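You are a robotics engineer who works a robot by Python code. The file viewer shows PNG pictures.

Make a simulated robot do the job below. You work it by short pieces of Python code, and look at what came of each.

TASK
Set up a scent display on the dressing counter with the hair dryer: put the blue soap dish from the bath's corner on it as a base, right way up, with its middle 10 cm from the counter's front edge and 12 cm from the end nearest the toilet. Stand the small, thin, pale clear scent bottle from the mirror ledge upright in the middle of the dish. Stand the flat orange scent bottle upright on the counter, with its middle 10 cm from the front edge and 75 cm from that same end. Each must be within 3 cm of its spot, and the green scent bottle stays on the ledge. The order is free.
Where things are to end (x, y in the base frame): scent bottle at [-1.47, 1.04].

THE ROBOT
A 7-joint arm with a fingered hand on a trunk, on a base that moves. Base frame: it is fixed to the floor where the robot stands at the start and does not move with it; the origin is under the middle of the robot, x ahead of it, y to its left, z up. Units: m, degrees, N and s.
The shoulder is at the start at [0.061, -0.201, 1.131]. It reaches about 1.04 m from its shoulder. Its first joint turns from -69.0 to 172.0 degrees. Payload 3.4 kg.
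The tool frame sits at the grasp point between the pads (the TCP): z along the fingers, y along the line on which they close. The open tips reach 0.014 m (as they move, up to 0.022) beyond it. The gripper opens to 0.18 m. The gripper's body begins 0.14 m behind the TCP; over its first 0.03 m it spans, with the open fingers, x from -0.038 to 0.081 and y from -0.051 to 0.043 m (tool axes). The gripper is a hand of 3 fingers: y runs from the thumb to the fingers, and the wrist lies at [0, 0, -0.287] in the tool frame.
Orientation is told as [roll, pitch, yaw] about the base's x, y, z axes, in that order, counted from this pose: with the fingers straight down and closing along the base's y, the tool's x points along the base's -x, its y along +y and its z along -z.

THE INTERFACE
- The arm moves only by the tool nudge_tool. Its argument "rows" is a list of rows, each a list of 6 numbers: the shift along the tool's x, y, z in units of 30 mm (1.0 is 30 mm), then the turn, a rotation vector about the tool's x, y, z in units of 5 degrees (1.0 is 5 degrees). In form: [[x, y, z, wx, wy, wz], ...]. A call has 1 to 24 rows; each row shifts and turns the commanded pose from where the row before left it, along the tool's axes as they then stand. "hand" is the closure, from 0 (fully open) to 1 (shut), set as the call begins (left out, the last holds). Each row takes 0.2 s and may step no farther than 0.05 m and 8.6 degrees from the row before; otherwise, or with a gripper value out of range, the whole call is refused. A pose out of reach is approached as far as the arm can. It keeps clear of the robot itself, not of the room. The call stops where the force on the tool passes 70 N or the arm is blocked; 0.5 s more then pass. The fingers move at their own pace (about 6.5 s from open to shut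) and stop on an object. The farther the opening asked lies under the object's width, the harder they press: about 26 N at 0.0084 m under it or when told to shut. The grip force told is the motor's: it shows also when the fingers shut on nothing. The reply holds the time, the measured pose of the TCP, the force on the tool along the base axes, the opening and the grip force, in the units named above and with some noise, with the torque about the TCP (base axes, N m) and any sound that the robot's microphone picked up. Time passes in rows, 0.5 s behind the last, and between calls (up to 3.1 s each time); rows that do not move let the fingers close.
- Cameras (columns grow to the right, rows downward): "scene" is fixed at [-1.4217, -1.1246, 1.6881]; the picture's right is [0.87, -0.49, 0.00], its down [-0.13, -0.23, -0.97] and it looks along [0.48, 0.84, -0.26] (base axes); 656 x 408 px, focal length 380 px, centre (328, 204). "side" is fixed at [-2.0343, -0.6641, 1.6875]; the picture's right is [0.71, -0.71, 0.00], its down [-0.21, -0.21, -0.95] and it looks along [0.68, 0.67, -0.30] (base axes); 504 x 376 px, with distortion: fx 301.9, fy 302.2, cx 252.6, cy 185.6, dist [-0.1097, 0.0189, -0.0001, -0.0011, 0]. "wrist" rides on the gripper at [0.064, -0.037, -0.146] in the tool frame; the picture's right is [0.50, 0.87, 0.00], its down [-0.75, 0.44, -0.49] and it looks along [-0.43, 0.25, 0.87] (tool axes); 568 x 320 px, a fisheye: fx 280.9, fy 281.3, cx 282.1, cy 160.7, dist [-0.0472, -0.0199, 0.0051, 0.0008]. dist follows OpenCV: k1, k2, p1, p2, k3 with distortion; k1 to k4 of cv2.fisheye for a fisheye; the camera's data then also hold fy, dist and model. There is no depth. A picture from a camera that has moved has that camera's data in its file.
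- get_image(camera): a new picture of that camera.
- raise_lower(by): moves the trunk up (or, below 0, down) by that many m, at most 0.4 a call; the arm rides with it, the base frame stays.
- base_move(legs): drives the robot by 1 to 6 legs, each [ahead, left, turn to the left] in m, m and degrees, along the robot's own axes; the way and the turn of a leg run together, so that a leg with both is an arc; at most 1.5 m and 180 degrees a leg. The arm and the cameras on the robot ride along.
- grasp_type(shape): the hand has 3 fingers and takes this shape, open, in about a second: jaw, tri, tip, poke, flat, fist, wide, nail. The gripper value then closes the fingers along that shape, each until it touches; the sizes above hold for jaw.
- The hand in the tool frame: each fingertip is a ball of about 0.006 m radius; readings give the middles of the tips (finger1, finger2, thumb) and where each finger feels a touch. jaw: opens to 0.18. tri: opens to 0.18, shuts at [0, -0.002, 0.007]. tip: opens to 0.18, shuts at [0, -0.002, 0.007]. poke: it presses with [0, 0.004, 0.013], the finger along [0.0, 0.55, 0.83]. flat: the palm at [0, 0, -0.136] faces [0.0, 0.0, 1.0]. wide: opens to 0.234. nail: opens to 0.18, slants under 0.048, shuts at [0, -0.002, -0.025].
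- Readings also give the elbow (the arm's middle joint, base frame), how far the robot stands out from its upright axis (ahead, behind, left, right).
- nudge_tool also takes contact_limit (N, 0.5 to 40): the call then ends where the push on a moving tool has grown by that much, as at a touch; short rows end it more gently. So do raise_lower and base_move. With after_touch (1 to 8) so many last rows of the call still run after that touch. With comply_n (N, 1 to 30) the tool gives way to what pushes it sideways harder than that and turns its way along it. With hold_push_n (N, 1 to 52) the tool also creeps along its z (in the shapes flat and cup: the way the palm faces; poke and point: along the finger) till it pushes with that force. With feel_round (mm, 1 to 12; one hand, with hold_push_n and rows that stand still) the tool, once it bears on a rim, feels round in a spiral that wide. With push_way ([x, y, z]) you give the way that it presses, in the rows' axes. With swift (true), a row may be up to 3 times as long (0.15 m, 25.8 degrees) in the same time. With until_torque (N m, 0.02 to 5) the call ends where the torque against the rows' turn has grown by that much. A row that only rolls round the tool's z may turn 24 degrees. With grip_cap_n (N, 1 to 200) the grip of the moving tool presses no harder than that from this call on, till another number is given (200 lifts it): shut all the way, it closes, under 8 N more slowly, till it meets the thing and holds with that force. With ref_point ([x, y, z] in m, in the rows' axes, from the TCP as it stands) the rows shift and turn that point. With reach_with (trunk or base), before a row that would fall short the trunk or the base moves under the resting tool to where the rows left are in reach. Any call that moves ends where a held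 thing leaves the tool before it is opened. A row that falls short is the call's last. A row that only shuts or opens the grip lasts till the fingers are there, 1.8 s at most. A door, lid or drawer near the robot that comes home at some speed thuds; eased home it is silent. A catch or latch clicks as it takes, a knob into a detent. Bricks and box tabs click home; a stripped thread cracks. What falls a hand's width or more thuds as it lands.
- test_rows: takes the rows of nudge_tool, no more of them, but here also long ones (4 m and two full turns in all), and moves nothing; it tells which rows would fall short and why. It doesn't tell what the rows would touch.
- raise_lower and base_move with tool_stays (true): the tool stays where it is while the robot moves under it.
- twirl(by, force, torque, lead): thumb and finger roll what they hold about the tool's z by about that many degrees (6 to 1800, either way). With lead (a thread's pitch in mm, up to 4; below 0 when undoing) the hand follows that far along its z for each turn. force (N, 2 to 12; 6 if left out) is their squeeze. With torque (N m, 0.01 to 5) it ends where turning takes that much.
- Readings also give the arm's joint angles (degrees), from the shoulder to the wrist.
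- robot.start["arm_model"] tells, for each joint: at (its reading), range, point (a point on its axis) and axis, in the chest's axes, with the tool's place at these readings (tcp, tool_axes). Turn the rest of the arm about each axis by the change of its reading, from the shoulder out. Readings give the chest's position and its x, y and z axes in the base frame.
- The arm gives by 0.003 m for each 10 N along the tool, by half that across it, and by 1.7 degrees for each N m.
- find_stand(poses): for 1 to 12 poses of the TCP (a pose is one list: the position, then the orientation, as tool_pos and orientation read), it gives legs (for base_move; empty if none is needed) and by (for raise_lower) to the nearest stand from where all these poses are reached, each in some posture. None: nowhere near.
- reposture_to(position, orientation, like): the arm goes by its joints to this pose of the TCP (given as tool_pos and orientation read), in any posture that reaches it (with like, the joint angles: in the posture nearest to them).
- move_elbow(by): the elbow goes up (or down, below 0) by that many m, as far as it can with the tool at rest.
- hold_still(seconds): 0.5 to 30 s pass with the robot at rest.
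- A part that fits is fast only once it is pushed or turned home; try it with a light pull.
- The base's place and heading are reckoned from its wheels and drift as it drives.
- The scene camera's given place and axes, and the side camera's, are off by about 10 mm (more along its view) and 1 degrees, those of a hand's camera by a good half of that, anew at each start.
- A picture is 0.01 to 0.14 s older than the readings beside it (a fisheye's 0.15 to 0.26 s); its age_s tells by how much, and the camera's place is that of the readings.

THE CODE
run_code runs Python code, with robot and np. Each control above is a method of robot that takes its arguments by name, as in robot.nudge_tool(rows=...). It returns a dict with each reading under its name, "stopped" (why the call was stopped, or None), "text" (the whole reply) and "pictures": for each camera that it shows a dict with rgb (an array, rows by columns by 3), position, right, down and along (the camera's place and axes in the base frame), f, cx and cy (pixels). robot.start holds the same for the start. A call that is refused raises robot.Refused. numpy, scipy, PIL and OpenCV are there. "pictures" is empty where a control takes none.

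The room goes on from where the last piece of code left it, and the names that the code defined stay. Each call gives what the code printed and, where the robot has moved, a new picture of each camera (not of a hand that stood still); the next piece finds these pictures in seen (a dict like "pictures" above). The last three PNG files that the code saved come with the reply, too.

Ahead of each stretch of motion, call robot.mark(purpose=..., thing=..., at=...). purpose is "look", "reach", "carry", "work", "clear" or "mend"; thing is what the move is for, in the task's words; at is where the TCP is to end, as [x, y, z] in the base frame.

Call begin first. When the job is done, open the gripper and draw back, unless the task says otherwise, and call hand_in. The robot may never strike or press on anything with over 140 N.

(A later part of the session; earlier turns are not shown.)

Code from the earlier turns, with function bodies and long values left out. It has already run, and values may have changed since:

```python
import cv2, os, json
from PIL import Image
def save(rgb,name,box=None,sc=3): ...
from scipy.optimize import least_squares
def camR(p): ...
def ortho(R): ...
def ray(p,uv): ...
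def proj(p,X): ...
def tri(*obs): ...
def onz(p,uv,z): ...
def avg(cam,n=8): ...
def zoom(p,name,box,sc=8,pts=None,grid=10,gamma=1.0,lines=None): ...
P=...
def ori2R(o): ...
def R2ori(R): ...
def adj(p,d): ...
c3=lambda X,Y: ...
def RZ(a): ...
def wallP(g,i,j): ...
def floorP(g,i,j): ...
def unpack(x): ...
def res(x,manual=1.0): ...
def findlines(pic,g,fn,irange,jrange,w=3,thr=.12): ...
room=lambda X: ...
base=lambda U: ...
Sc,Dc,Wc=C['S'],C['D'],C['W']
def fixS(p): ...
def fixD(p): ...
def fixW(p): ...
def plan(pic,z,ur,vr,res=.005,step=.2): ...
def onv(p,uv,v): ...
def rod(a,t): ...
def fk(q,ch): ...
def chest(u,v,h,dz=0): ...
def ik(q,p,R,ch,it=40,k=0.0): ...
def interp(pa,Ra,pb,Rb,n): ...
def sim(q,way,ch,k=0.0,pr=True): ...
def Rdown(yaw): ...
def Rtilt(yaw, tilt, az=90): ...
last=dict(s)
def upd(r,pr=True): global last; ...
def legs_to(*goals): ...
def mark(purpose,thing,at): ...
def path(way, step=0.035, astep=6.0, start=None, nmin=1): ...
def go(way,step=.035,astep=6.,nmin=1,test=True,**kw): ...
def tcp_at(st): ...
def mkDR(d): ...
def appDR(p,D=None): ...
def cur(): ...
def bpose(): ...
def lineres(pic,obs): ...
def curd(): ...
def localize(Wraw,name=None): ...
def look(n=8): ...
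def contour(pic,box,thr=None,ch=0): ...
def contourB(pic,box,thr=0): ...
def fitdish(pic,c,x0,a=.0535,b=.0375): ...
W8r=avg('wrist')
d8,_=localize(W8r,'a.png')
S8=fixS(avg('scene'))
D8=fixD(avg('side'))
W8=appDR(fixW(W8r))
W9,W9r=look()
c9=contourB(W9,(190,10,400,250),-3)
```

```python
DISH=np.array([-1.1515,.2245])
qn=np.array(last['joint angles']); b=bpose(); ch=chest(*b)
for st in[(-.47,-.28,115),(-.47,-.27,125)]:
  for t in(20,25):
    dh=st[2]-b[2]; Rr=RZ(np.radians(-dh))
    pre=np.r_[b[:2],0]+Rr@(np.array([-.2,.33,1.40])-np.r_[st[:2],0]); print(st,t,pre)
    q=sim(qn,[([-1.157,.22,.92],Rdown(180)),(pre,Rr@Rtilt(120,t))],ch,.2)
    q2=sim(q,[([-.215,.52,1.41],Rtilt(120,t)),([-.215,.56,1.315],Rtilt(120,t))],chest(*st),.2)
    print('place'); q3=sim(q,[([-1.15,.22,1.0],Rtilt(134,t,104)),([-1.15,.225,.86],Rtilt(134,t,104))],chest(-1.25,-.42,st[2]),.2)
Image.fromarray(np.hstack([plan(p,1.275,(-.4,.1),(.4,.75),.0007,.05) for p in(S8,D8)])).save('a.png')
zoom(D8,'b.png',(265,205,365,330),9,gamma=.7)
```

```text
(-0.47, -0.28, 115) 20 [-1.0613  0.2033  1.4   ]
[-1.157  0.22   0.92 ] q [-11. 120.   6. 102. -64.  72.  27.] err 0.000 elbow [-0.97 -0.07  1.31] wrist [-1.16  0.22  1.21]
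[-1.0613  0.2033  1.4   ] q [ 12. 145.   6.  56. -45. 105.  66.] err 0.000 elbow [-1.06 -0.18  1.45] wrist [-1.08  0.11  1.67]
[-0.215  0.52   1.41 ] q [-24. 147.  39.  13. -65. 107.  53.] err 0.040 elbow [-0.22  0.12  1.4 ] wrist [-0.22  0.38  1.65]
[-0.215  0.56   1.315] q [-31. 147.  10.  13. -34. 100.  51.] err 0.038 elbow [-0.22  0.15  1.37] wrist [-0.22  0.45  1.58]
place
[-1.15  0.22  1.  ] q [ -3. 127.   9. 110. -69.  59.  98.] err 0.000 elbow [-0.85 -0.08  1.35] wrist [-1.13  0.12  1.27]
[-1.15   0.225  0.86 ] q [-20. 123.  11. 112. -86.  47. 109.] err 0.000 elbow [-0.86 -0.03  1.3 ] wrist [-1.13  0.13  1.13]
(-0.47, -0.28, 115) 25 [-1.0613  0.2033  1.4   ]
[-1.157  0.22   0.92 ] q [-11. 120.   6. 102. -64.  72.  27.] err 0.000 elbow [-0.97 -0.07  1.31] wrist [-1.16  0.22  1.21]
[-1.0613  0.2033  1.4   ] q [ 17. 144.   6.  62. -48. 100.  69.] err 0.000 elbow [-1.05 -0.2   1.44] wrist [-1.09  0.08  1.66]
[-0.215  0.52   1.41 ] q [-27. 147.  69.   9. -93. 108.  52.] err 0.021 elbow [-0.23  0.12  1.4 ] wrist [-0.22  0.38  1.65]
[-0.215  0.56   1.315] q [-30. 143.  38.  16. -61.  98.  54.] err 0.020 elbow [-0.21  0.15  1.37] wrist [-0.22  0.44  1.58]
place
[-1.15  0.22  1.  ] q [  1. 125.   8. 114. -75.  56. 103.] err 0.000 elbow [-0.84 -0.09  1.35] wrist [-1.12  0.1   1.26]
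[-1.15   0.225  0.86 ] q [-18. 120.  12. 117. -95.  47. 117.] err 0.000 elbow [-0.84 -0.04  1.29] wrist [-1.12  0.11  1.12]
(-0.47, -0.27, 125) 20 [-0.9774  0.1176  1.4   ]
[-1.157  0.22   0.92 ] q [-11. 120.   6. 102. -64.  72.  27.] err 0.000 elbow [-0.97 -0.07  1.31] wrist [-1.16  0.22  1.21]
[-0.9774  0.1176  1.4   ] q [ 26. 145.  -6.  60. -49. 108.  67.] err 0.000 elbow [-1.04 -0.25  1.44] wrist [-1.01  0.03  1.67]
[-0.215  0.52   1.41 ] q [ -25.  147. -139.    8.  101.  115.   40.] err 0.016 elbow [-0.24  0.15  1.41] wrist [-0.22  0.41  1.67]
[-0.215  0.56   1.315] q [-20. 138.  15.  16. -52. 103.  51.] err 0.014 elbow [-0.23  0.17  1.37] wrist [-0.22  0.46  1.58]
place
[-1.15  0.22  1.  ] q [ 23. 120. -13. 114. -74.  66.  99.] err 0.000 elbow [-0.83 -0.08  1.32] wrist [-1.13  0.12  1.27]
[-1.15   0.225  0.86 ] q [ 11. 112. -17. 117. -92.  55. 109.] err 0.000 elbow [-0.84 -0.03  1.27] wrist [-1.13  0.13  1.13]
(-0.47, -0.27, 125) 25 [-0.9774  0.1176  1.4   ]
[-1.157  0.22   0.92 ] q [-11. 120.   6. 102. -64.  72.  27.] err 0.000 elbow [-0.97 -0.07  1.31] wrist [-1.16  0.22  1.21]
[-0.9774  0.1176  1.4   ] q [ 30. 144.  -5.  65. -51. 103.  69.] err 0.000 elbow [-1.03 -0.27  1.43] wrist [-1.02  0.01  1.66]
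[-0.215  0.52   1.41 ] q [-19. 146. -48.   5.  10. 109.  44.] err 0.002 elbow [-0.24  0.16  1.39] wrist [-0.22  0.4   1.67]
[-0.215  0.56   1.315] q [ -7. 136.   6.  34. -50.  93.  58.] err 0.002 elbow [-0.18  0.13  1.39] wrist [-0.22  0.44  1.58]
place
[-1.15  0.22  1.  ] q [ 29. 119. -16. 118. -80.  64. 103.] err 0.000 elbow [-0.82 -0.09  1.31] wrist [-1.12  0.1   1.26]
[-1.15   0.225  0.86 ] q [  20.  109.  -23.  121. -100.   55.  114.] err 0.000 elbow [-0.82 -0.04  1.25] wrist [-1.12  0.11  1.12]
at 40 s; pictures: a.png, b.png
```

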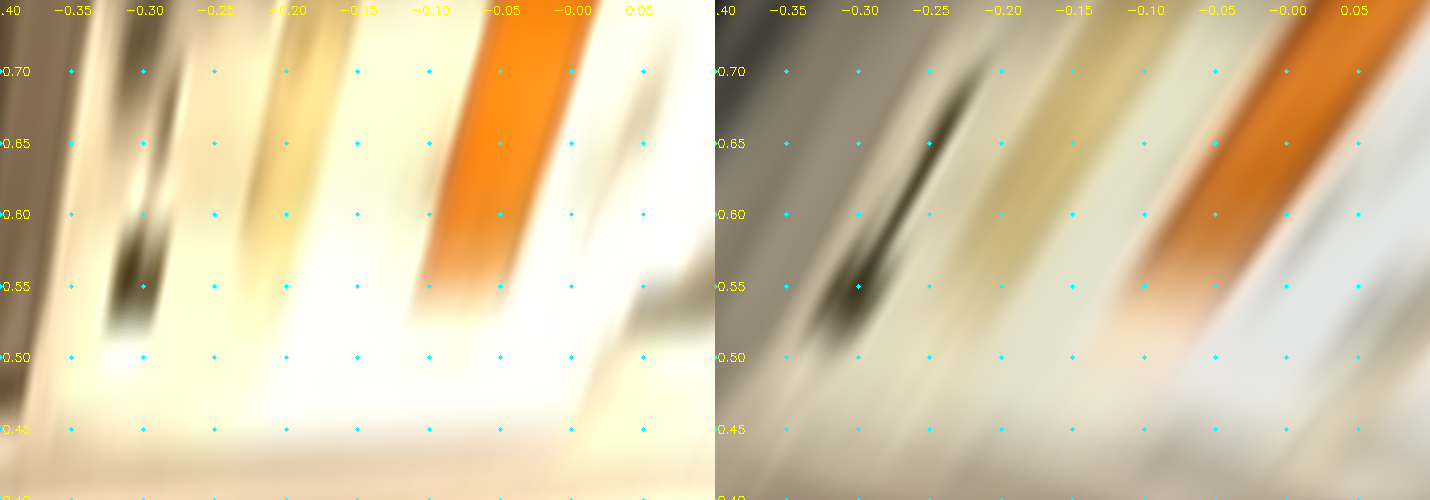

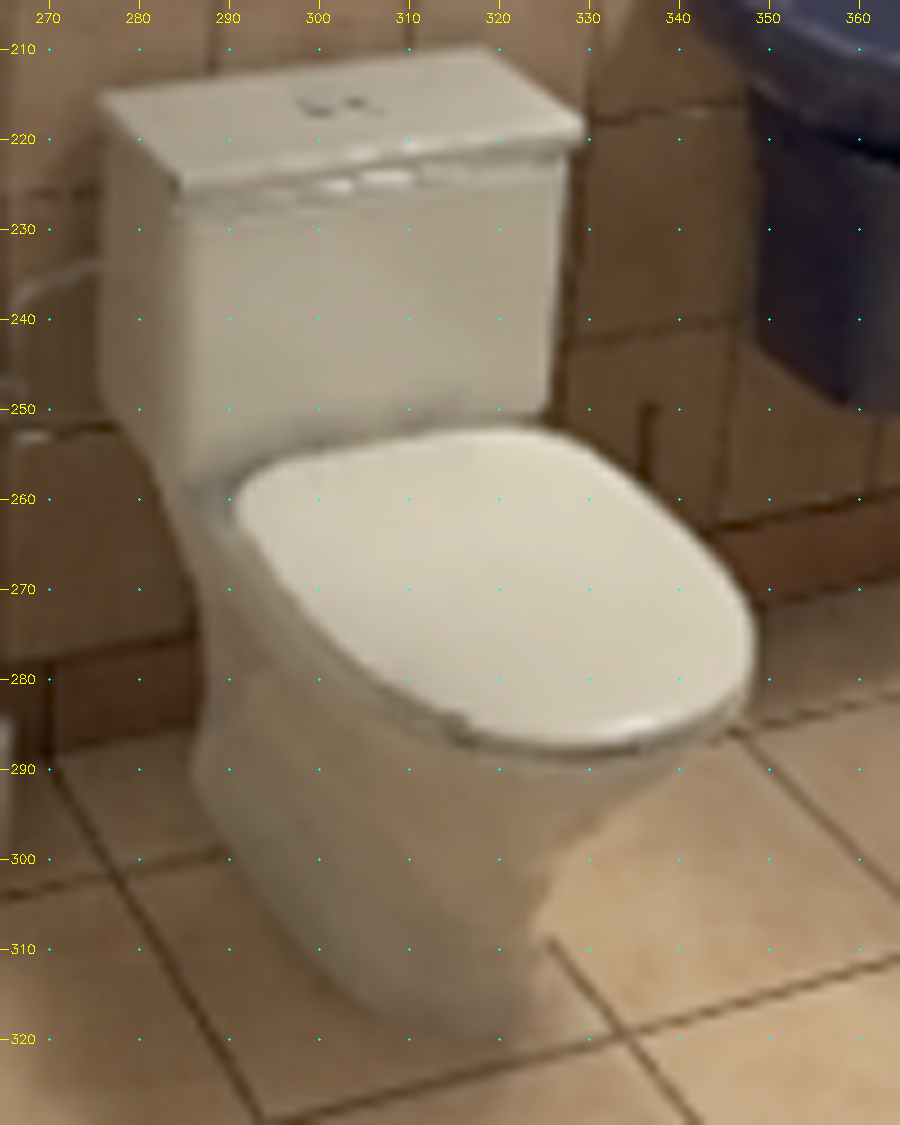

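```python
for st in[(-.13,-.22,150),(-.13,-.2,165)]:
  for t in(15,22):
    dh=st[2]-b[2]; Rr=RZ(np.radians(-dh))
    pre=np.r_[b[:2],0]+Rr@(np.array([-.2,.31,1.38])-np.r_[st[:2],0]); print(st,t,pre)
    q=sim(qn,[([-1.157,.22,.92],Rdown(180)),(pre,Rr@Rtilt(120,t))],ch,.2)
    q2=sim(q,[([-.215,.52,1.41],Rtilt(120,t)),([-.215,.56,1.315],Rtilt(120,t)),([-.076,.52,1.43],Rtilt(120,t)),([-.076,.56,1.335],Rtilt(120,t))],chest(*st),.2)
    print('place'); q3=sim(q,[([-1.15,.22,1.0],Rtilt(134,t,104)),([-1.15,.225,.86],Rtilt(134,t,104))],chest(-1.05,-.38,st[2]),.2)
for n,a,b_ in[('palecap',(412.2,166.5),(327,138.5)),('mirrored cap',(408.3,163.5),(320,136))]:
    X,e=tri((S8,a),(D8,b_)); print(n,room(X),e)
# mirror plane from cap and its image
for vm in(.60,.61,.62):
    U=np.array([-.2139,2*vm-.565,1.3446]); print(vm,proj(S8,base(U)),proj(D8,base(U)))
```

```text
(-0.13, -0.22, 150) 15 [-1.1128  0.0756  1.38  ]
[-1.157  0.22   0.92 ] q [-11. 120.   6. 102. -64.  72.  27.] err 0.000 elbow [-0.97 -0.07  1.31] wrist [-1.16  0.22  1.21]
[-1.1128  0.0756  1.38  ] q [ 27. 147.   7.  79. -48. 111. 114.] err 0.017 elbow [-1.05 -0.26  1.45] wrist [-1.16  0.02  1.64]
[-0.215  0.52   1.41 ] q [ -5. 147.   4.  27. -52. 115.  80.] err 0.009 elbow [-0.07  0.22  1.44] wrist [-0.21  0.44  1.68]
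[-0.215  0.56   1.315] q [ -1. 141.  -2.  44. -50. 103.  86.] err 0.006 elbow [-0.03  0.23  1.42] wrist [-0.22  0.49  1.59]
[-0.076  0.52   1.43 ] q [  7. 147. -19.  27. -44. 115.  65.] err 0.011 elbow [-0.    0.19  1.45] wrist [-0.07  0.44  1.7 ]
[-0.076  0.56   1.335] q [ 13. 142. -22.  44. -46. 103.  72.] err 0.008 elbow [0.04 0.2  1.43] wrist [-0.08  0.49  1.61]
place
[-1.15  0.22  1.  ] q [ 33. 124. -23. 119. -73.  74. 121.] err 0.000 elbow [-0.79  0.08  1.33] wrist [-1.13  0.15  1.28]
[-1.15   0.225  0.86 ] q [ 23. 117. -31. 123. -89.  60. 131.] err 0.000 elbow [-0.81  0.12  1.29] wrist [-1.13  0.15  1.14]
(-0.13, -0.22, 150) 22 [-1.1128  0.0756  1.38  ]
[-1.157  0.22   0.92 ] q [-11. 120.   6. 102. -64.  72.  27.] err 0.000 elbow [-0.97 -0.07  1.31] wrist [-1.16  0.22  1.21]
[-1.1128  0.0756  1.38  ] q [ 27. 147.  12.  81. -53. 112. 116.] err 0.000 elbow [-1.06 -0.26  1.45] wrist [-1.19  0.    1.65]
[-0.215  0.52   1.41 ] q [  1. 147.   6.  37. -57. 109.  85.] err 0.000 elbow [-0.04  0.2   1.45] wrist [-0.22  0.41  1.68]
[-0.215  0.56   1.315] q [  6. 139.   2.  55. -60.  98.  93.] err 0.000 elbow [0.01 0.22 1.42] wrist [-0.22  0.45  1.58]
[-0.076  0.52   1.43 ] q [ 13. 145.  -5.  36. -59. 112.  72.] err 0.000 elbow [0.03 0.18 1.44] wrist [-0.08  0.41  1.7 ]
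[-0.076  0.56   1.335] q [ 22. 139. -12.  54. -61. 100.  80.] err 0.000 elbow [0.08 0.19 1.41] wrist [-0.08  0.45  1.6 ]
place
[-1.15  0.22  1.  ] q [ 37. 124. -23. 125. -81.  73. 128.] err 0.000 elbow [-0.77  0.07  1.32] wrist [-1.12  0.12  1.27]
[-1.15   0.225  0.86 ] q [  30.  114.  -34.  129. -101.   63.  140.] err 0.000 elbow [-0.8   0.12  1.27] wrist [-1.12  0.12  1.13]
(-0.13, -0.2, 165) 15 [-1.0357 -0.0361  1.38  ]
[-1.157  0.22   0.92 ] q [-11. 120.   6. 102. -64.  72.  27.] err 0.000 elbow [-0.97 -0.07  1.31] wrist [-1.16  0.22  1.21]
[-1.0357 -0.0361  1.38  ] q [ 47. 146.  -6.  89. -53. 112. 120.] err 0.064 elbow [-1.02 -0.36  1.4 ] wrist [-1.09 -0.08  1.61]
[-0.215  0.52   1.41 ] q [ 15. 147. -20.  37. -52. 115.  80.] err 0.003 elbow [-0.07  0.22  1.45] wrist [-0.21  0.44  1.69]
[-0.215  0.56   1.315] q [ 24. 142. -24.  53. -55. 104.  87.] err 0.000 elbow [-0.02  0.24  1.42] wrist [-0.22  0.49  1.59]
[-0.076  0.52   1.43 ] q [ 30. 147. -26.  38. -61. 114.  69.] err 0.030 elbow [0.01 0.2  1.43] wrist [-0.07  0.44  1.68]
[-0.076  0.56   1.335] q [ 35. 145. -36.  49. -57. 107.  72.] err 0.027 elbow [0.03 0.21 1.41] wrist [-0.08  0.49  1.61]
place
[-1.15  0.22  1.  ] q [ 65. 135. -52. 122. -77.  81. 117.] err 0.000 elbow [-0.79  0.06  1.28] wrist [-1.13  0.15  1.28]
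[-1.15   0.225  0.86 ] q [ 58. 131. -69. 126. -90.  60. 125.] err 0.000 elbow [-0.81  0.09  1.29] wrist [-1.13  0.15  1.14]
(-0.13, -0.2, 165) 22 [-1.0357 -0.0361  1.38  ]
[-1.157  0.22   0.92 ] q [-11. 120.   6. 102. -64.  72.  27.] err 0.000 elbow [-0.97 -0.07  1.31] wrist [-1.16  0.22  1.21]
[-1.0357 -0.0361  1.38  ] q [ 47. 146.  -2.  91. -58. 114. 120.] err 0.043 elbow [-1.02 -0.36  1.4 ] wrist [-1.12 -0.09  1.62]
[-0.215  0.52   1.41 ] q [ 22. 145. -11.  47. -64. 111.  87.] err 0.000 elbow [-0.03  0.21  1.44] wrist [-0.22  0.41  1.68]
[-0.215  0.56   1.315] q [ 30. 140. -20.  63. -65. 100.  94.] err 0.000 elbow [0.01 0.23 1.41] wrist [-0.22  0.45  1.58]
[-0.076  0.52   1.43 ] q [ 34. 147. -19.  42. -68. 115.  72.] err 0.005 elbow [0.03 0.19 1.43] wrist [-0.08  0.41  1.69]
[-0.076  0.56   1.335] q [ 43. 144. -30.  59. -67. 104.  79.] err 0.000 elbow [0.07 0.2  1.39] wrist [-0.08  0.45  1.6 ]
place
[-1.15  0.22  1.  ] q [ 70. 136. -52. 128. -83.  80. 122.] err 0.000 elbow [-0.77  0.05  1.27] wrist [-1.12  0.12  1.27]
[-1.15   0.225  0.86 ] q [  65.  131.  -72.  132. -102.   62.  133.] err 0.000 elbow [-0.8   0.08  1.26] wrist [-1.12  0.12  1.13]
palecap [-0.2139  0.5653  1.3446] [0.0019, 0.0019]
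mirrored cap [-0.2137  0.678   1.3478] [0.0001, 0.0001]
0.6 [409.6982 165.0641] [322.5789 137.071 ]
0.61 [409.0118 164.5753] [321.3501 136.7411]
0.62 [408.3367 164.0946] [320.1387 136.4161]
at 40 s; pictures: none, as the robot has not moved
```

```python
STL=(-.11,-.22,150)
Rr=RZ(np.radians(b[2]-STL[2])); pre=np.r_[b[:2],0]+Rr@(np.array([-.2,.33,1.38])-np.r_[STL[:2],0]); print(pre)
mark('clear','blue soap dish',pre)
r=go([([-1.157,.221,.90],Rdown(180)),([-1.157,.221,1.0],Rdown(175)),(pre,Rr@Rtilt(120,40))],step=.035,astep=7)
Image.fromarray(plan(W8,0,(-2.8,.4),(-1.8,.4),.004)).save('a.png')
```

```text
[-1.1117  0.1039  1.38  ]
stop: None | t 44.6 | tcp(room) [-1.1081  0.1023  1.3804] ori [-22.4 -33.9  79.8] | base [ -1.454  -0.336 102.786]
  F [0.4, -0.6, 0.8] M [0.01, 0.02, 0.01] w 0.1197 grip 0.1 q [28.9, 144.5, 20.9, 92.6, -67.3, 106.8, 124.0] elbow [-1.04 -0.27  1.44] chest z 1.1335
  tips [[0.0567, 0.0322, 0.008], [-0.0567, 0.0329, 0.0074], [0.0, -0.0662, 0.0072]] {"joints allow a turn about the tool's z of": [50.0, -290.0]}
at 45 s; pictures: scene, wrist, side, a.png
```

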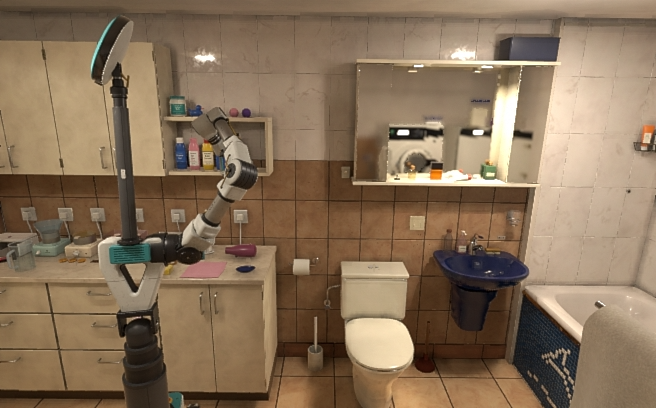

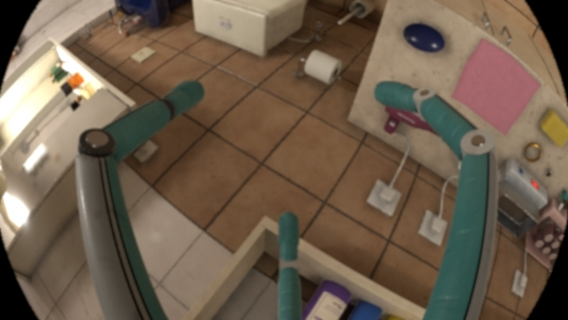

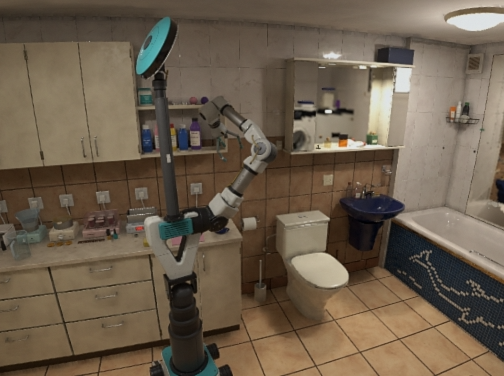

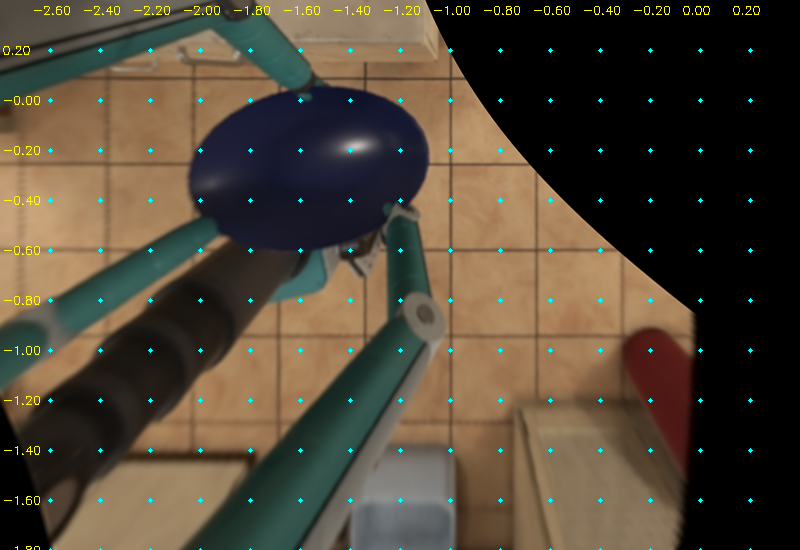

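```python
W10,W10r=look()
mark('reach','pale clear scent bottle',[-.215,.56,1.315])
L=legs_to((-.27,-.39,149),STL); print(L)
r=upd(robot.base_move(legs=L))
W11r=avg('wrist'); d11,_=localize(W11r,'a.png')
```

```text
[[-0.7586276482134012, -0.9531989209420468, 46.214211032873095], [-0.05157979863588009, -0.22768598521765746, 1.0]]
stop: None | t 52.7 | tcp(room) [-0.1738  0.3142  1.381 ] ori [-22.3 -33.7 125.4] | base [ -0.1    -0.238 148.286]
  F [0.3, 0.7, 0.1] M [-0.04, -0.02, 0.02] w 0.1197 grip 0.1 q [28.9, 144.5, 20.9, 92.5, -67.3, 106.8, 123.9] elbow [0.14 0.1  1.44] chest z 1.1338
  tips [[0.0567, 0.0322, 0.008], [-0.0567, 0.0329, 0.0074], [0.0, -0.0662, 0.0072]] {'cut short': 'leg 1'}
drift [-0.0155 -0.012 ] -0.052890750821157816 n [49, 23] med 0.3056812813223573 sd [0.0012 0.0006 0.0012]
at 53 s; pictures: scene, wrist, side, a.png
```

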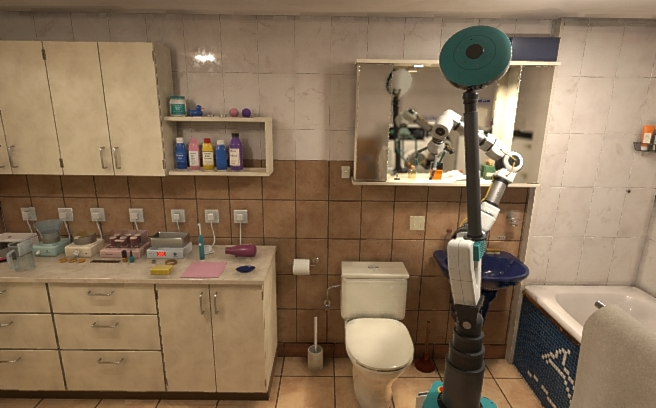

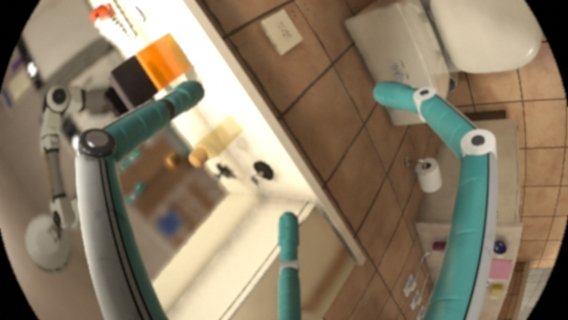

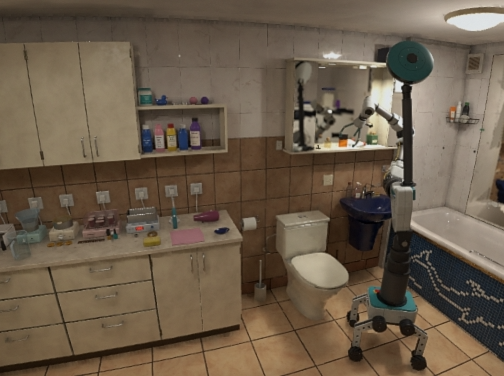

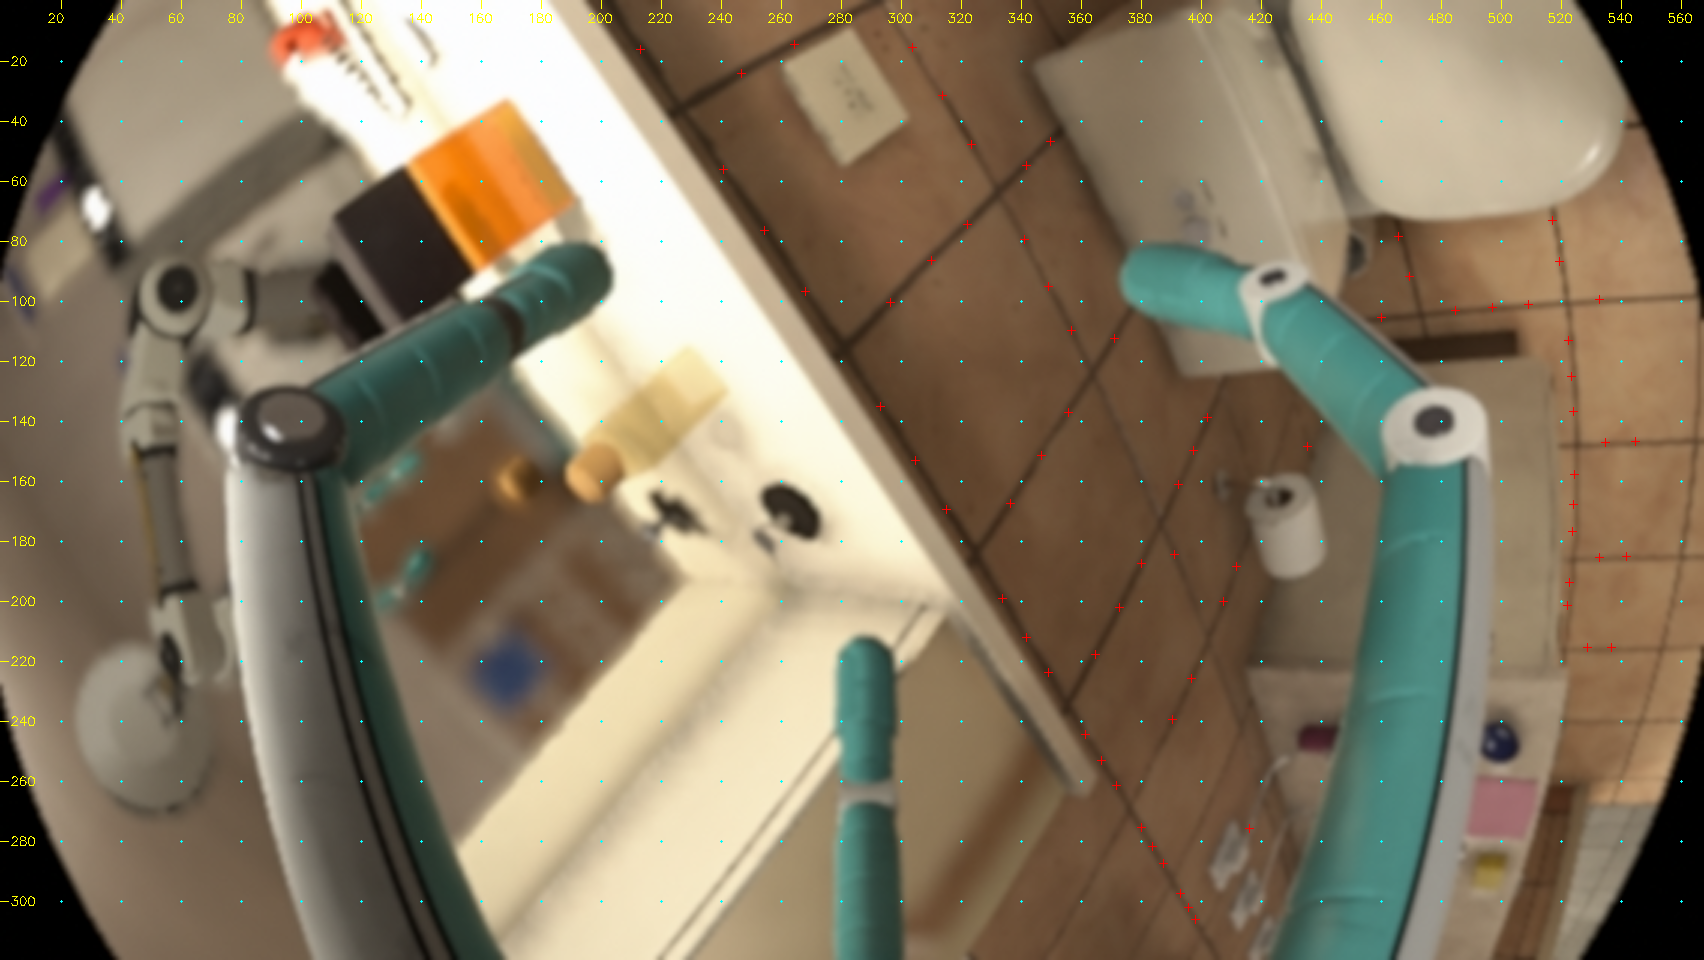

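```python
print(r['text'])
DR=mkDR(d11); W11=appDR(fixW(W11r))
def virt(pic,U,f=2000,size=(900,700)):
    a=base(U)-pic['position']; a/=np.linalg.norm(a); rt=np.cross(a,[0,0,1]); rt/=np.linalg.norm(rt); dn=np.cross(a,rt)
    V=dict(position=pic['position'],right=rt,down=dn,along=a,f=f,cx=size[0]/2,cy=size[1]/2)
    xx,yy=np.meshgrid(np.arange(size[0]),np.arange(size[1]))
    X=pic['position']+((xx.ravel()-V['cx'])/f)[:,None]*rt+((yy.ravel()-V['cy'])/f)[:,None]*dn+a
    uv=proj(pic,X); V['rgb']=cv2.remap(pic['rgb'],uv[:,0].reshape(xx.shape).astype('f'),uv[:,1].reshape(xx.shape).astype('f'),cv2.INTER_CUBIC); return V
V11=virt(W11,[-.215,.56,1.315],2400); V11o=virt(W11,[-.076,.56,1.325],1800)
zoom(V11,'a.png',(0,0,900,700),1,grid=50,gamma=2.2); zoom(V11o,'b.png',(0,0,900,700),1,grid=50,gamma=.7)
print(room(W11['position']))
X,e=tri((S8,(412.2,166.5)),(D8,(327,138.5)),(W11,(197.8,157))); print(room(X),e)
```

```text
time_s: 52.7
tool_pos: [-0.0027, 0.3592, 1.381]
orientation: [-22.3, -33.7, 97.5]
ft_force: [0.3, 0.7, 0.1]
moment: [-0.04, -0.02, 0.02]
gripper_width: 0.1197
grasp_force: 0.1
shape: jaw
fingertips: [[0.0567, 0.0322, 0.008], [-0.0567, 0.0329, 0.0074], [0.0, -0.0662, 0.0072]]
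joint angles: [28.9, 144.5, 20.9, 92.5, -67.3, 106.8, 123.9]
elbow: [0.175, 0.0242, 1.4405]
trunk travel left (down, up): [-0.24, 0.303]
robot x, y, heading: [-0.1955, -0.1636, 120.4]
stands out: [0.426, 0.277, 0.252, 0.504]
chest position: [-0.2135, -0.1226, 1.1338]
chest axes: [[-0.5035, 0.853, -0.1375], [-0.8615, -0.5078, 0.0048], [-0.0657, 0.1209, 0.9905]]
cut short: leg 1
[-0.1208  0.1811  1.4749]
[-0.218   0.5555  1.3455] [0.0031, 0.002, 0.0014]
at 53 s; pictures: a.png, b.png
```

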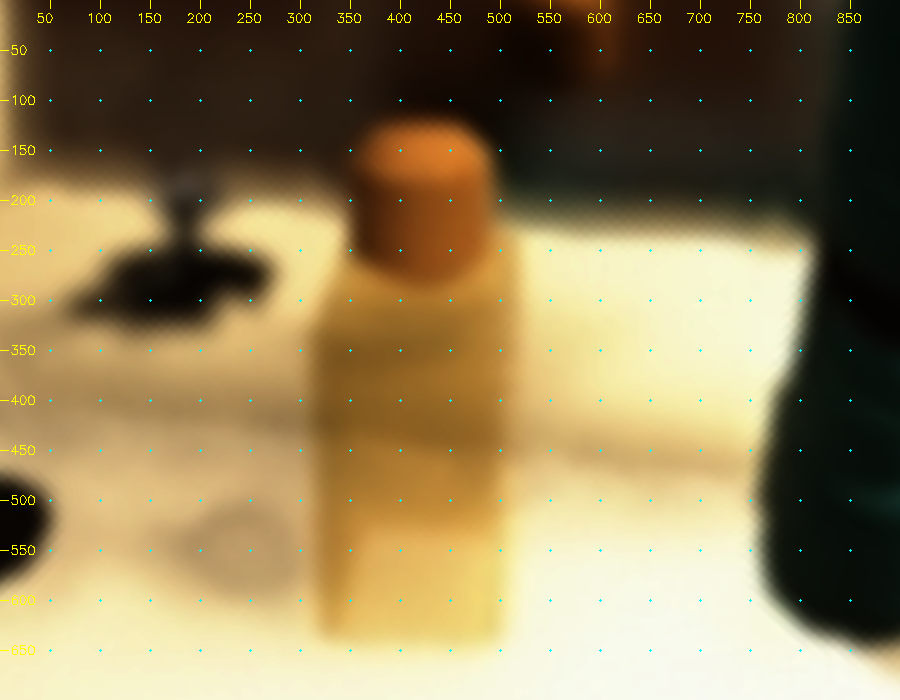

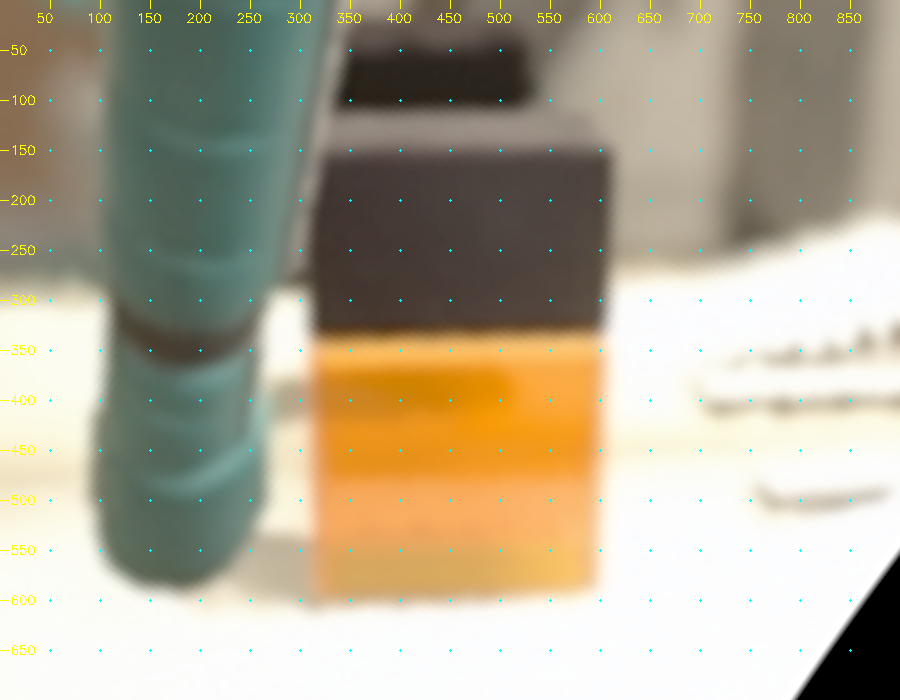

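```python
mark('reach','pale clear scent bottle',[-.218,.52,1.39])
r=go([([-.215,.46,1.40],Rtilt(120,28)),([-.218,.52,1.39],Rtilt(120,25))],step=.025,hand=.52)
if r:
    W12,W12r=look(); V12=virt(W12,[-.218,.555,1.315],1400)
    zoom(V12,'a.png',(0,0,900,700),1,grid=50,gamma=2.2); print(room(W12['position']))
    localize(W12r,'b.png')
```

```text
stop: None | t 55.2 | tcp(room) [-0.2183  0.5188  1.3926] ori [-13.  -21.6 122.3] | base [ -0.111  -0.249 148.449]
  F [-0.1, -0.2, 0.4] M [-0.01, -0.02, -0.02] w 0.0867 grip 0.0 q [-2.8, 144.4, 16.4, 39.3, -64.2, 106.0, 89.1] elbow [-0.01  0.2   1.44] chest z 1.1342
  tips [[0.0434, 0.025, 0.0072], [-0.0427, 0.0254, 0.007], [-0.0005, -0.0499, 0.007]] {"joints allow a turn about the tool's z of": [80.0, -260.0]}
[-0.1512  0.4263  1.515 ]
drift [-0.0125 -0.0115] -0.18731238746625398 n [9, 30] med 0.15400796859824709 sd [0.0011 0.002  0.0018]
at 55 s; pictures: scene, wrist, side, a.png, b.png
```

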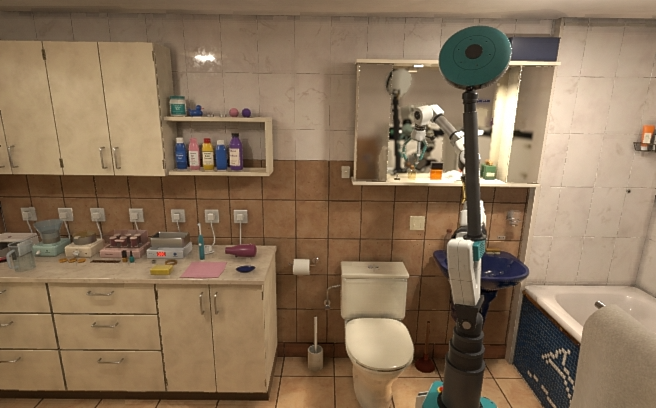

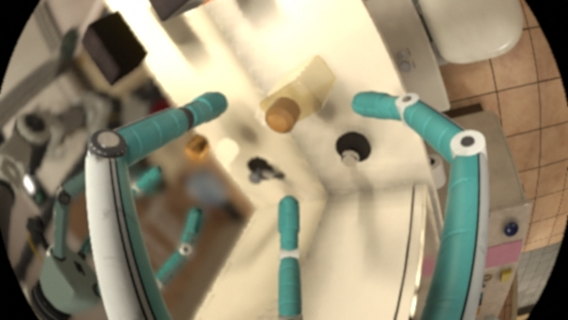

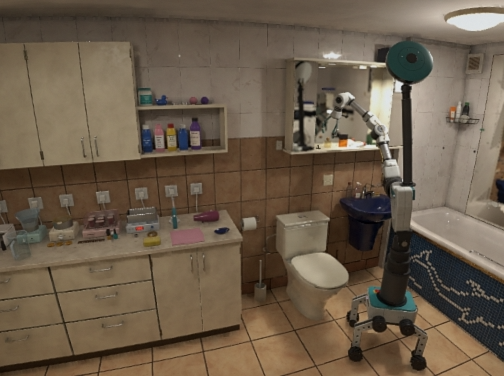

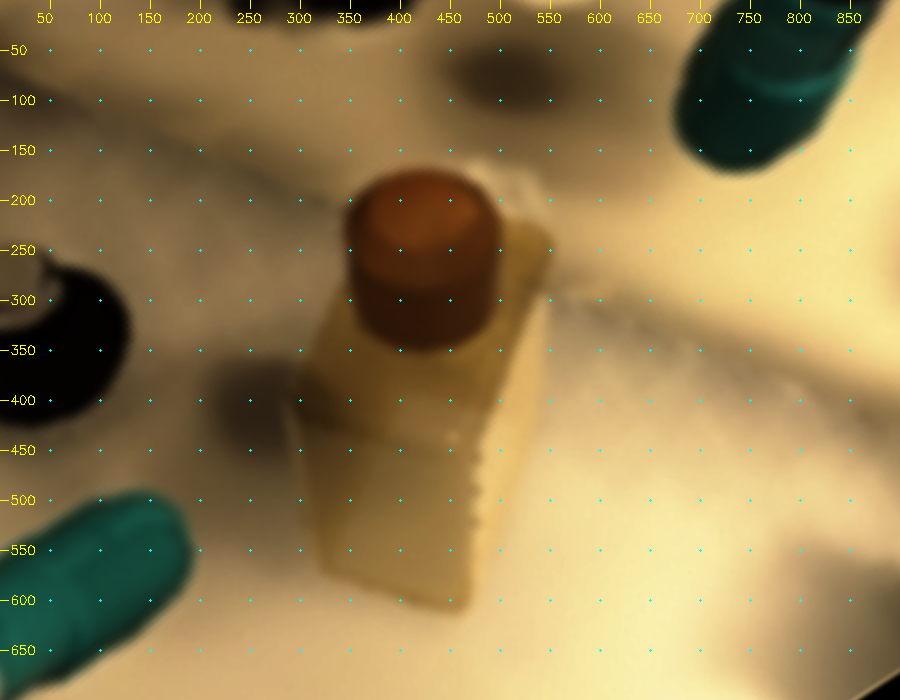

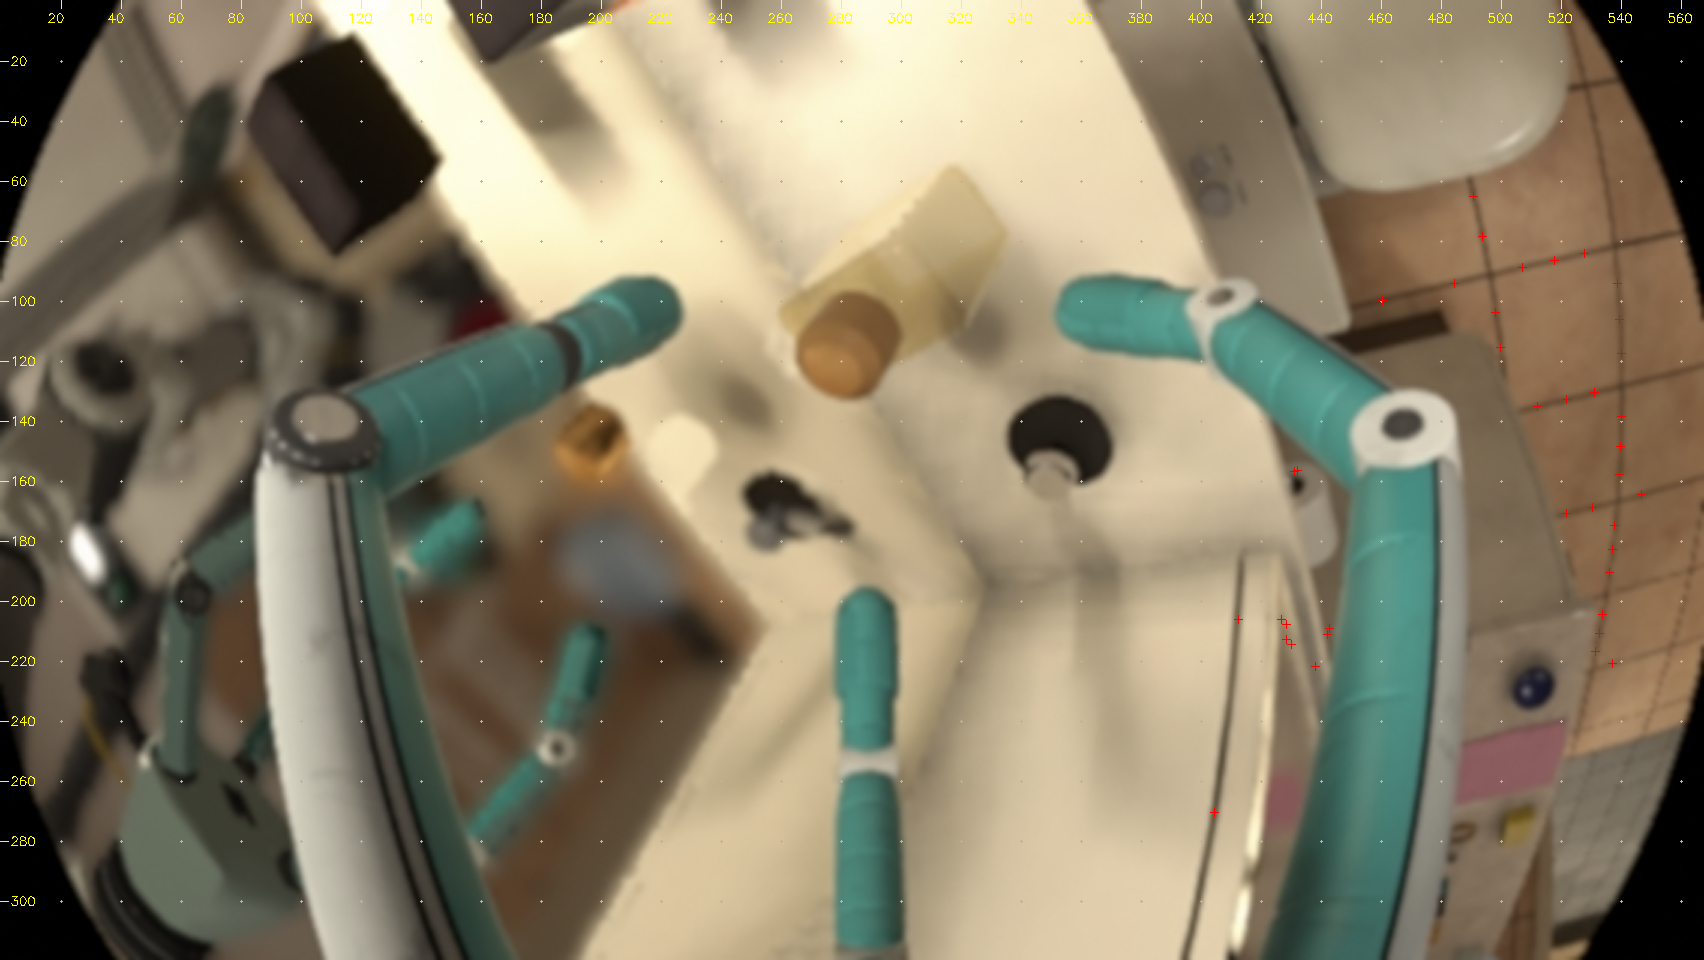

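```python
def boxpt(x,sx,sy,top): return base(np.r_[x[0],x[1],x[5]+top*x[6]]+RZ(x[2])@np.array([sx*x[3]/2,sy*x[4]/2,0]))
def boxlines(pic,x):
    L=[]
    for t in(0,1): L.append([proj(pic,boxpt(x,a,b_,t)) for a,b_ in[(-1,-1),(1,-1),(1,1),(-1,1),(-1,-1)]])
    for a,b_ in[(-1,-1),(1,-1),(1,1),(-1,1)]: L.append([proj(pic,boxpt(x,a,b_,t)) for t in(0,1)])
    return L
ob=[(V12,(-1,-1,0),(320,573)),(V12,(1,-1,0),(468,617)),(V12,(-1,-1,1),(286,402)),(V12,(1,-1,1),(478,452)),(V12,(1,1,1),(556,238)),(V11,(-1,-1,0),(318,640)),(V11,(1,-1,0),(495,645)),(V11,(-1,-1,1),(312,335))]
def f(x):
    r_=[proj(p,boxpt(x,*k))-uv for p,k,uv in ob]+[proj(p,base([x[0],x[1],x[7]]))-uv for p,uv in[(V12,(422,222)),(V11,(425,148))]]
    return np.ravel(r_)
so=least_squares(f,[-.218,.555,0,.03,.045,1.275,.055,1.356],x_scale=.01); xb=so.x; print(xb,np.degrees(xb[2]),so.fun.round(0))
zoom(V12,'a.png',(0,0,900,700),1,grid=50,gamma=2.2,lines=boxlines(V12,xb)); zoom(V11,'b.png',(0,0,900,700),1,grid=50,gamma=2.2,lines=boxlines(V11,xb))
```

```text
[-0.2182  0.5484  0.1672  0.0302  0.0459  1.275   0.0567  1.3555] 9.579670986323732 [  0.  -2.   4.  -1.   7.   4.  -1.   4.  -0.   1.  -2.  -0.  -1.   1.  -4.  -6.   6.   1. -11.  -1.]
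at 55 s; pictures: a.png, b.png
```

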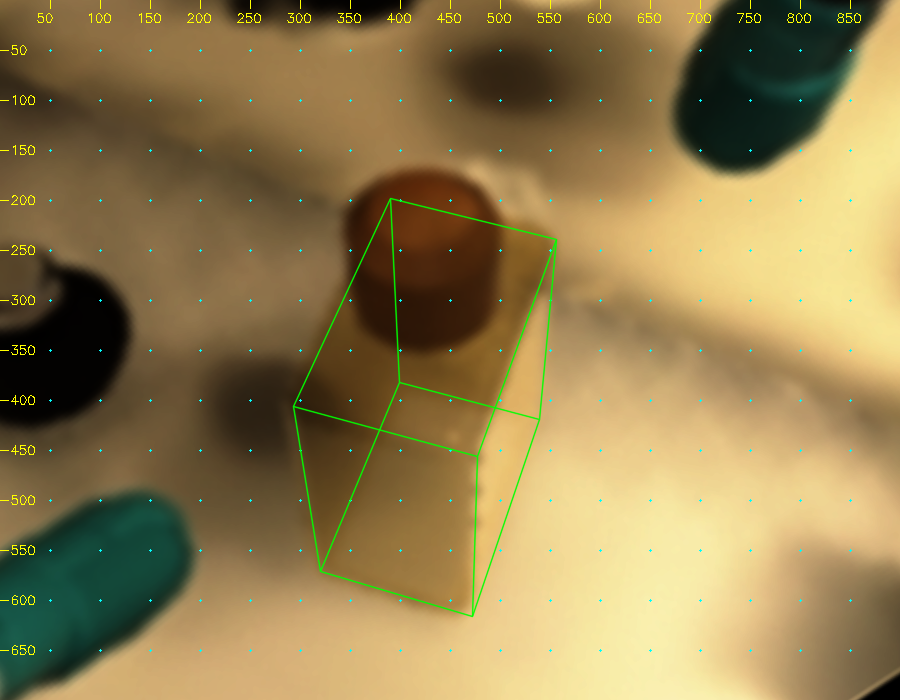

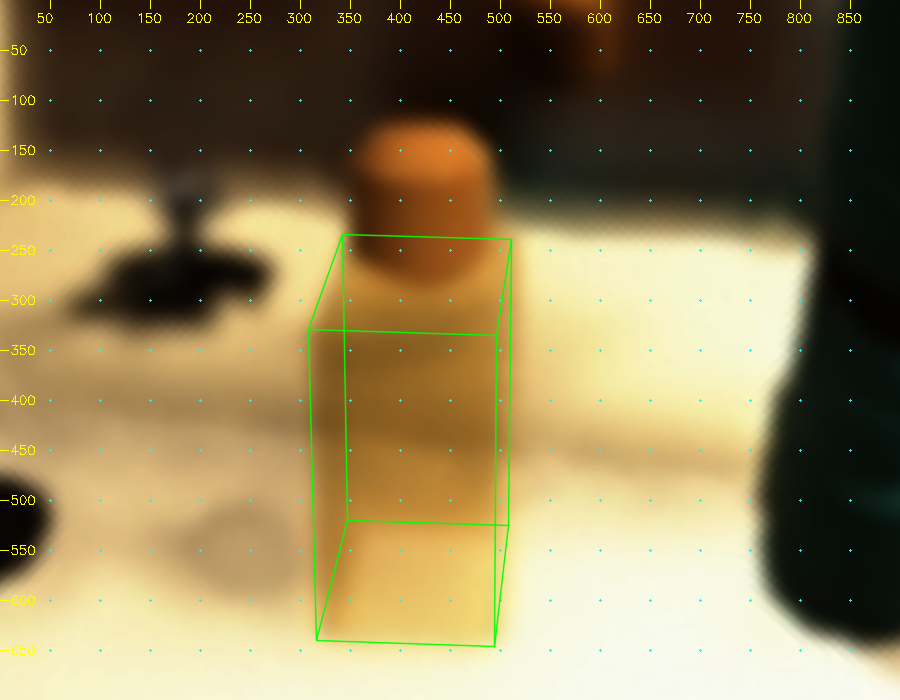

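```python
az=90+np.degrees(xb[2]); Rg=Rtilt(az+30,24,az); e_=np.array([np.cos(np.radians(az)),np.sin(np.radians(az)),0])
pg=np.r_[xb[:2],xb[5]+.0375]-.007*e_-.007*Rg[:,2]; print(pg)
mark('reach','pale clear scent bottle',pg)
r=go([(pg-.035*Rg[:,2]+.005*e_,Rg),(pg,Rg)],step=.012)
if r:
    W13,W13r=look(); V13=virt(W13,[-.218,.548,1.315],900)
    zoom(V13,'a.png',(0,0,900,700),1,grid=50,gamma=1.6,lines=boxlines(V13,xb))
    p,R=cur(); print((p+np.array(last['fingertips'])@R.T-np.r_[xb[:2],xb[5]])@RZ(xb[2]))
```

```text
[-0.2166  0.5387  1.3189]
stop: None | t 57.7 | tcp(room) [-0.2151  0.5381  1.3166] ori [-12.7 -20.8 132. ] | base [ -0.111  -0.249 148.449]
  F [-0.3, -1.0, -0.9] M [0.0, 0.0, 0.0] w 0.0867 grip 0.0 q [3.5, 134.0, 16.6, 55.7, -68.2, 98.7, 88.2] elbow [0.05 0.22 1.4 ] chest z 1.134
  tips [[0.0434, 0.025, 0.0072], [-0.0427, 0.0254, 0.007], [-0.0005, -0.0499, 0.007]] {"joints allow a turn about the tool's z of": [90.0, -260.0]}
[[ 0.0015 -0.0534  0.0144]
 [-0.042   0.0142  0.0451]
 [ 0.0443  0.0154  0.0456]]
at 58 s; pictures: scene, wrist, side, a.png
```

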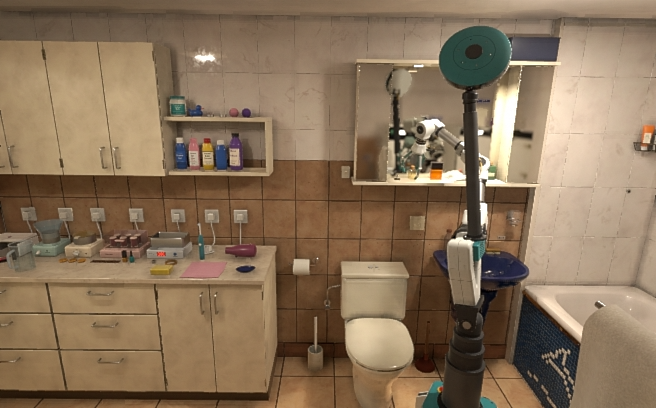

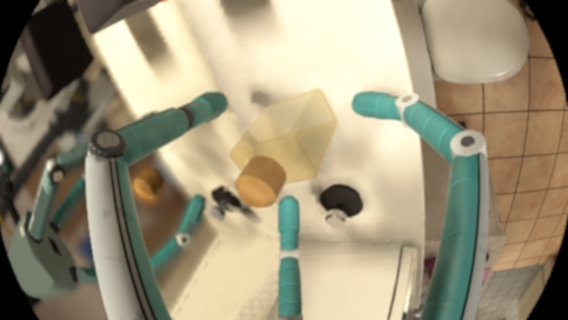

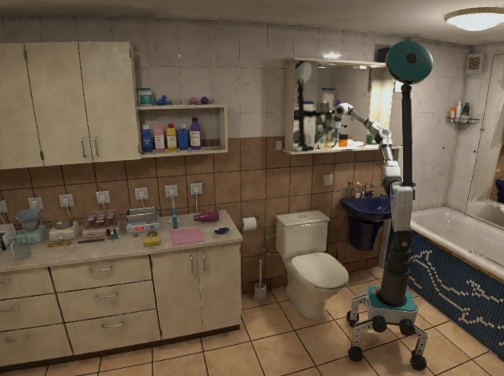

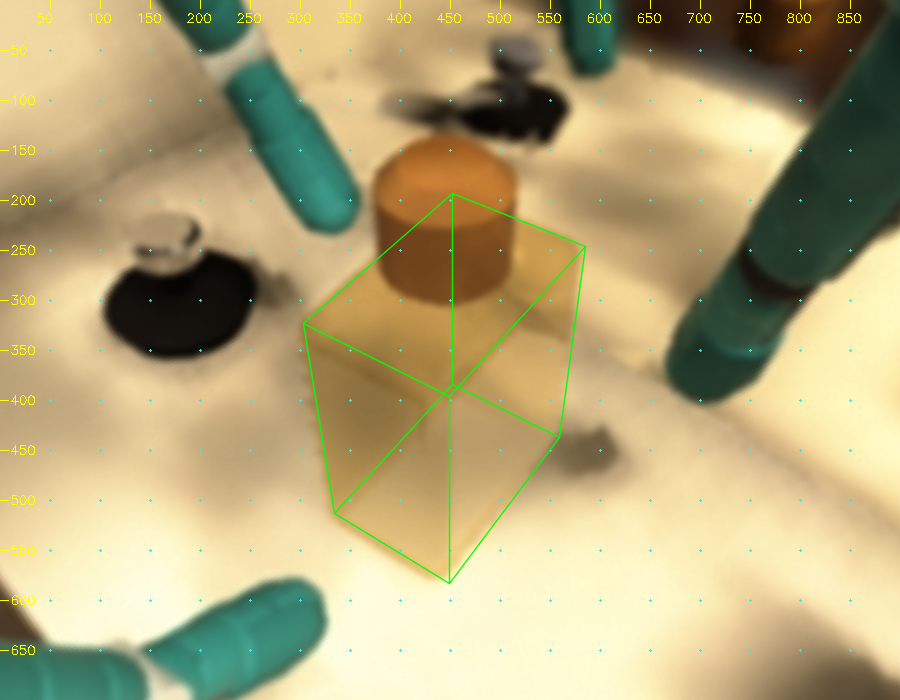

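```python
p,R=cur(); dv=R.T@(RZ(xb[2])@np.array([-.002,0,.001]))/.03
r=upd(robot.nudge_tool(rows=[[*map(float,dv),0,0,0]]+[[0]*6]*9,hand=.84,grip_cap_n=9))
W14,W14r=look(); V14=virt(W14,[-.218,.548,1.315],900)
zoom(V14,'a.png',(0,0,900,700),1,grid=50,gamma=1.6,lines=boxlines(V14,xb))
p,R=cur(); print((p+np.array(last['fingertips'])@R.T-np.r_[xb[:2],xb[5]])@RZ(xb[2]))
```

```text
stop: None | t 59.8 | tcp(room) [-0.2174  0.5382  1.3176] ori [-12.6 -20.7 132. ] | base [ -0.111  -0.249 148.449]
  F [0.2, -0.9, 0.5] M [0.02, 0.04, -0.02] w 0.0383 grip 6.3 q [3.1, 134.3, 16.7, 55.2, -67.8, 98.9, 88.0] elbow [0.05 0.22 1.4 ] chest z 1.134
  tips [[0.0214, 0.0117, 0.007], [-0.0192, 0.0118, 0.0067], [-0.0003, -0.0235, 0.006]] {'mean force': [-0.02, 0.02, -0.05], 'touch': [[0.0183, 0.0092, 0.0081], [-0.0182, 0.0075, 0.0062], [-0.0018, -0.0191, 0.006]], "joints allow a turn about the tool's z of": [90.0, -260.0]}
[[-0.0002 -0.0297  0.0262]
 [-0.0207  0.0022  0.0408]
 [ 0.0193  0.0032  0.042 ]]
at 60 s; pictures: scene, wrist, side, a.png
```

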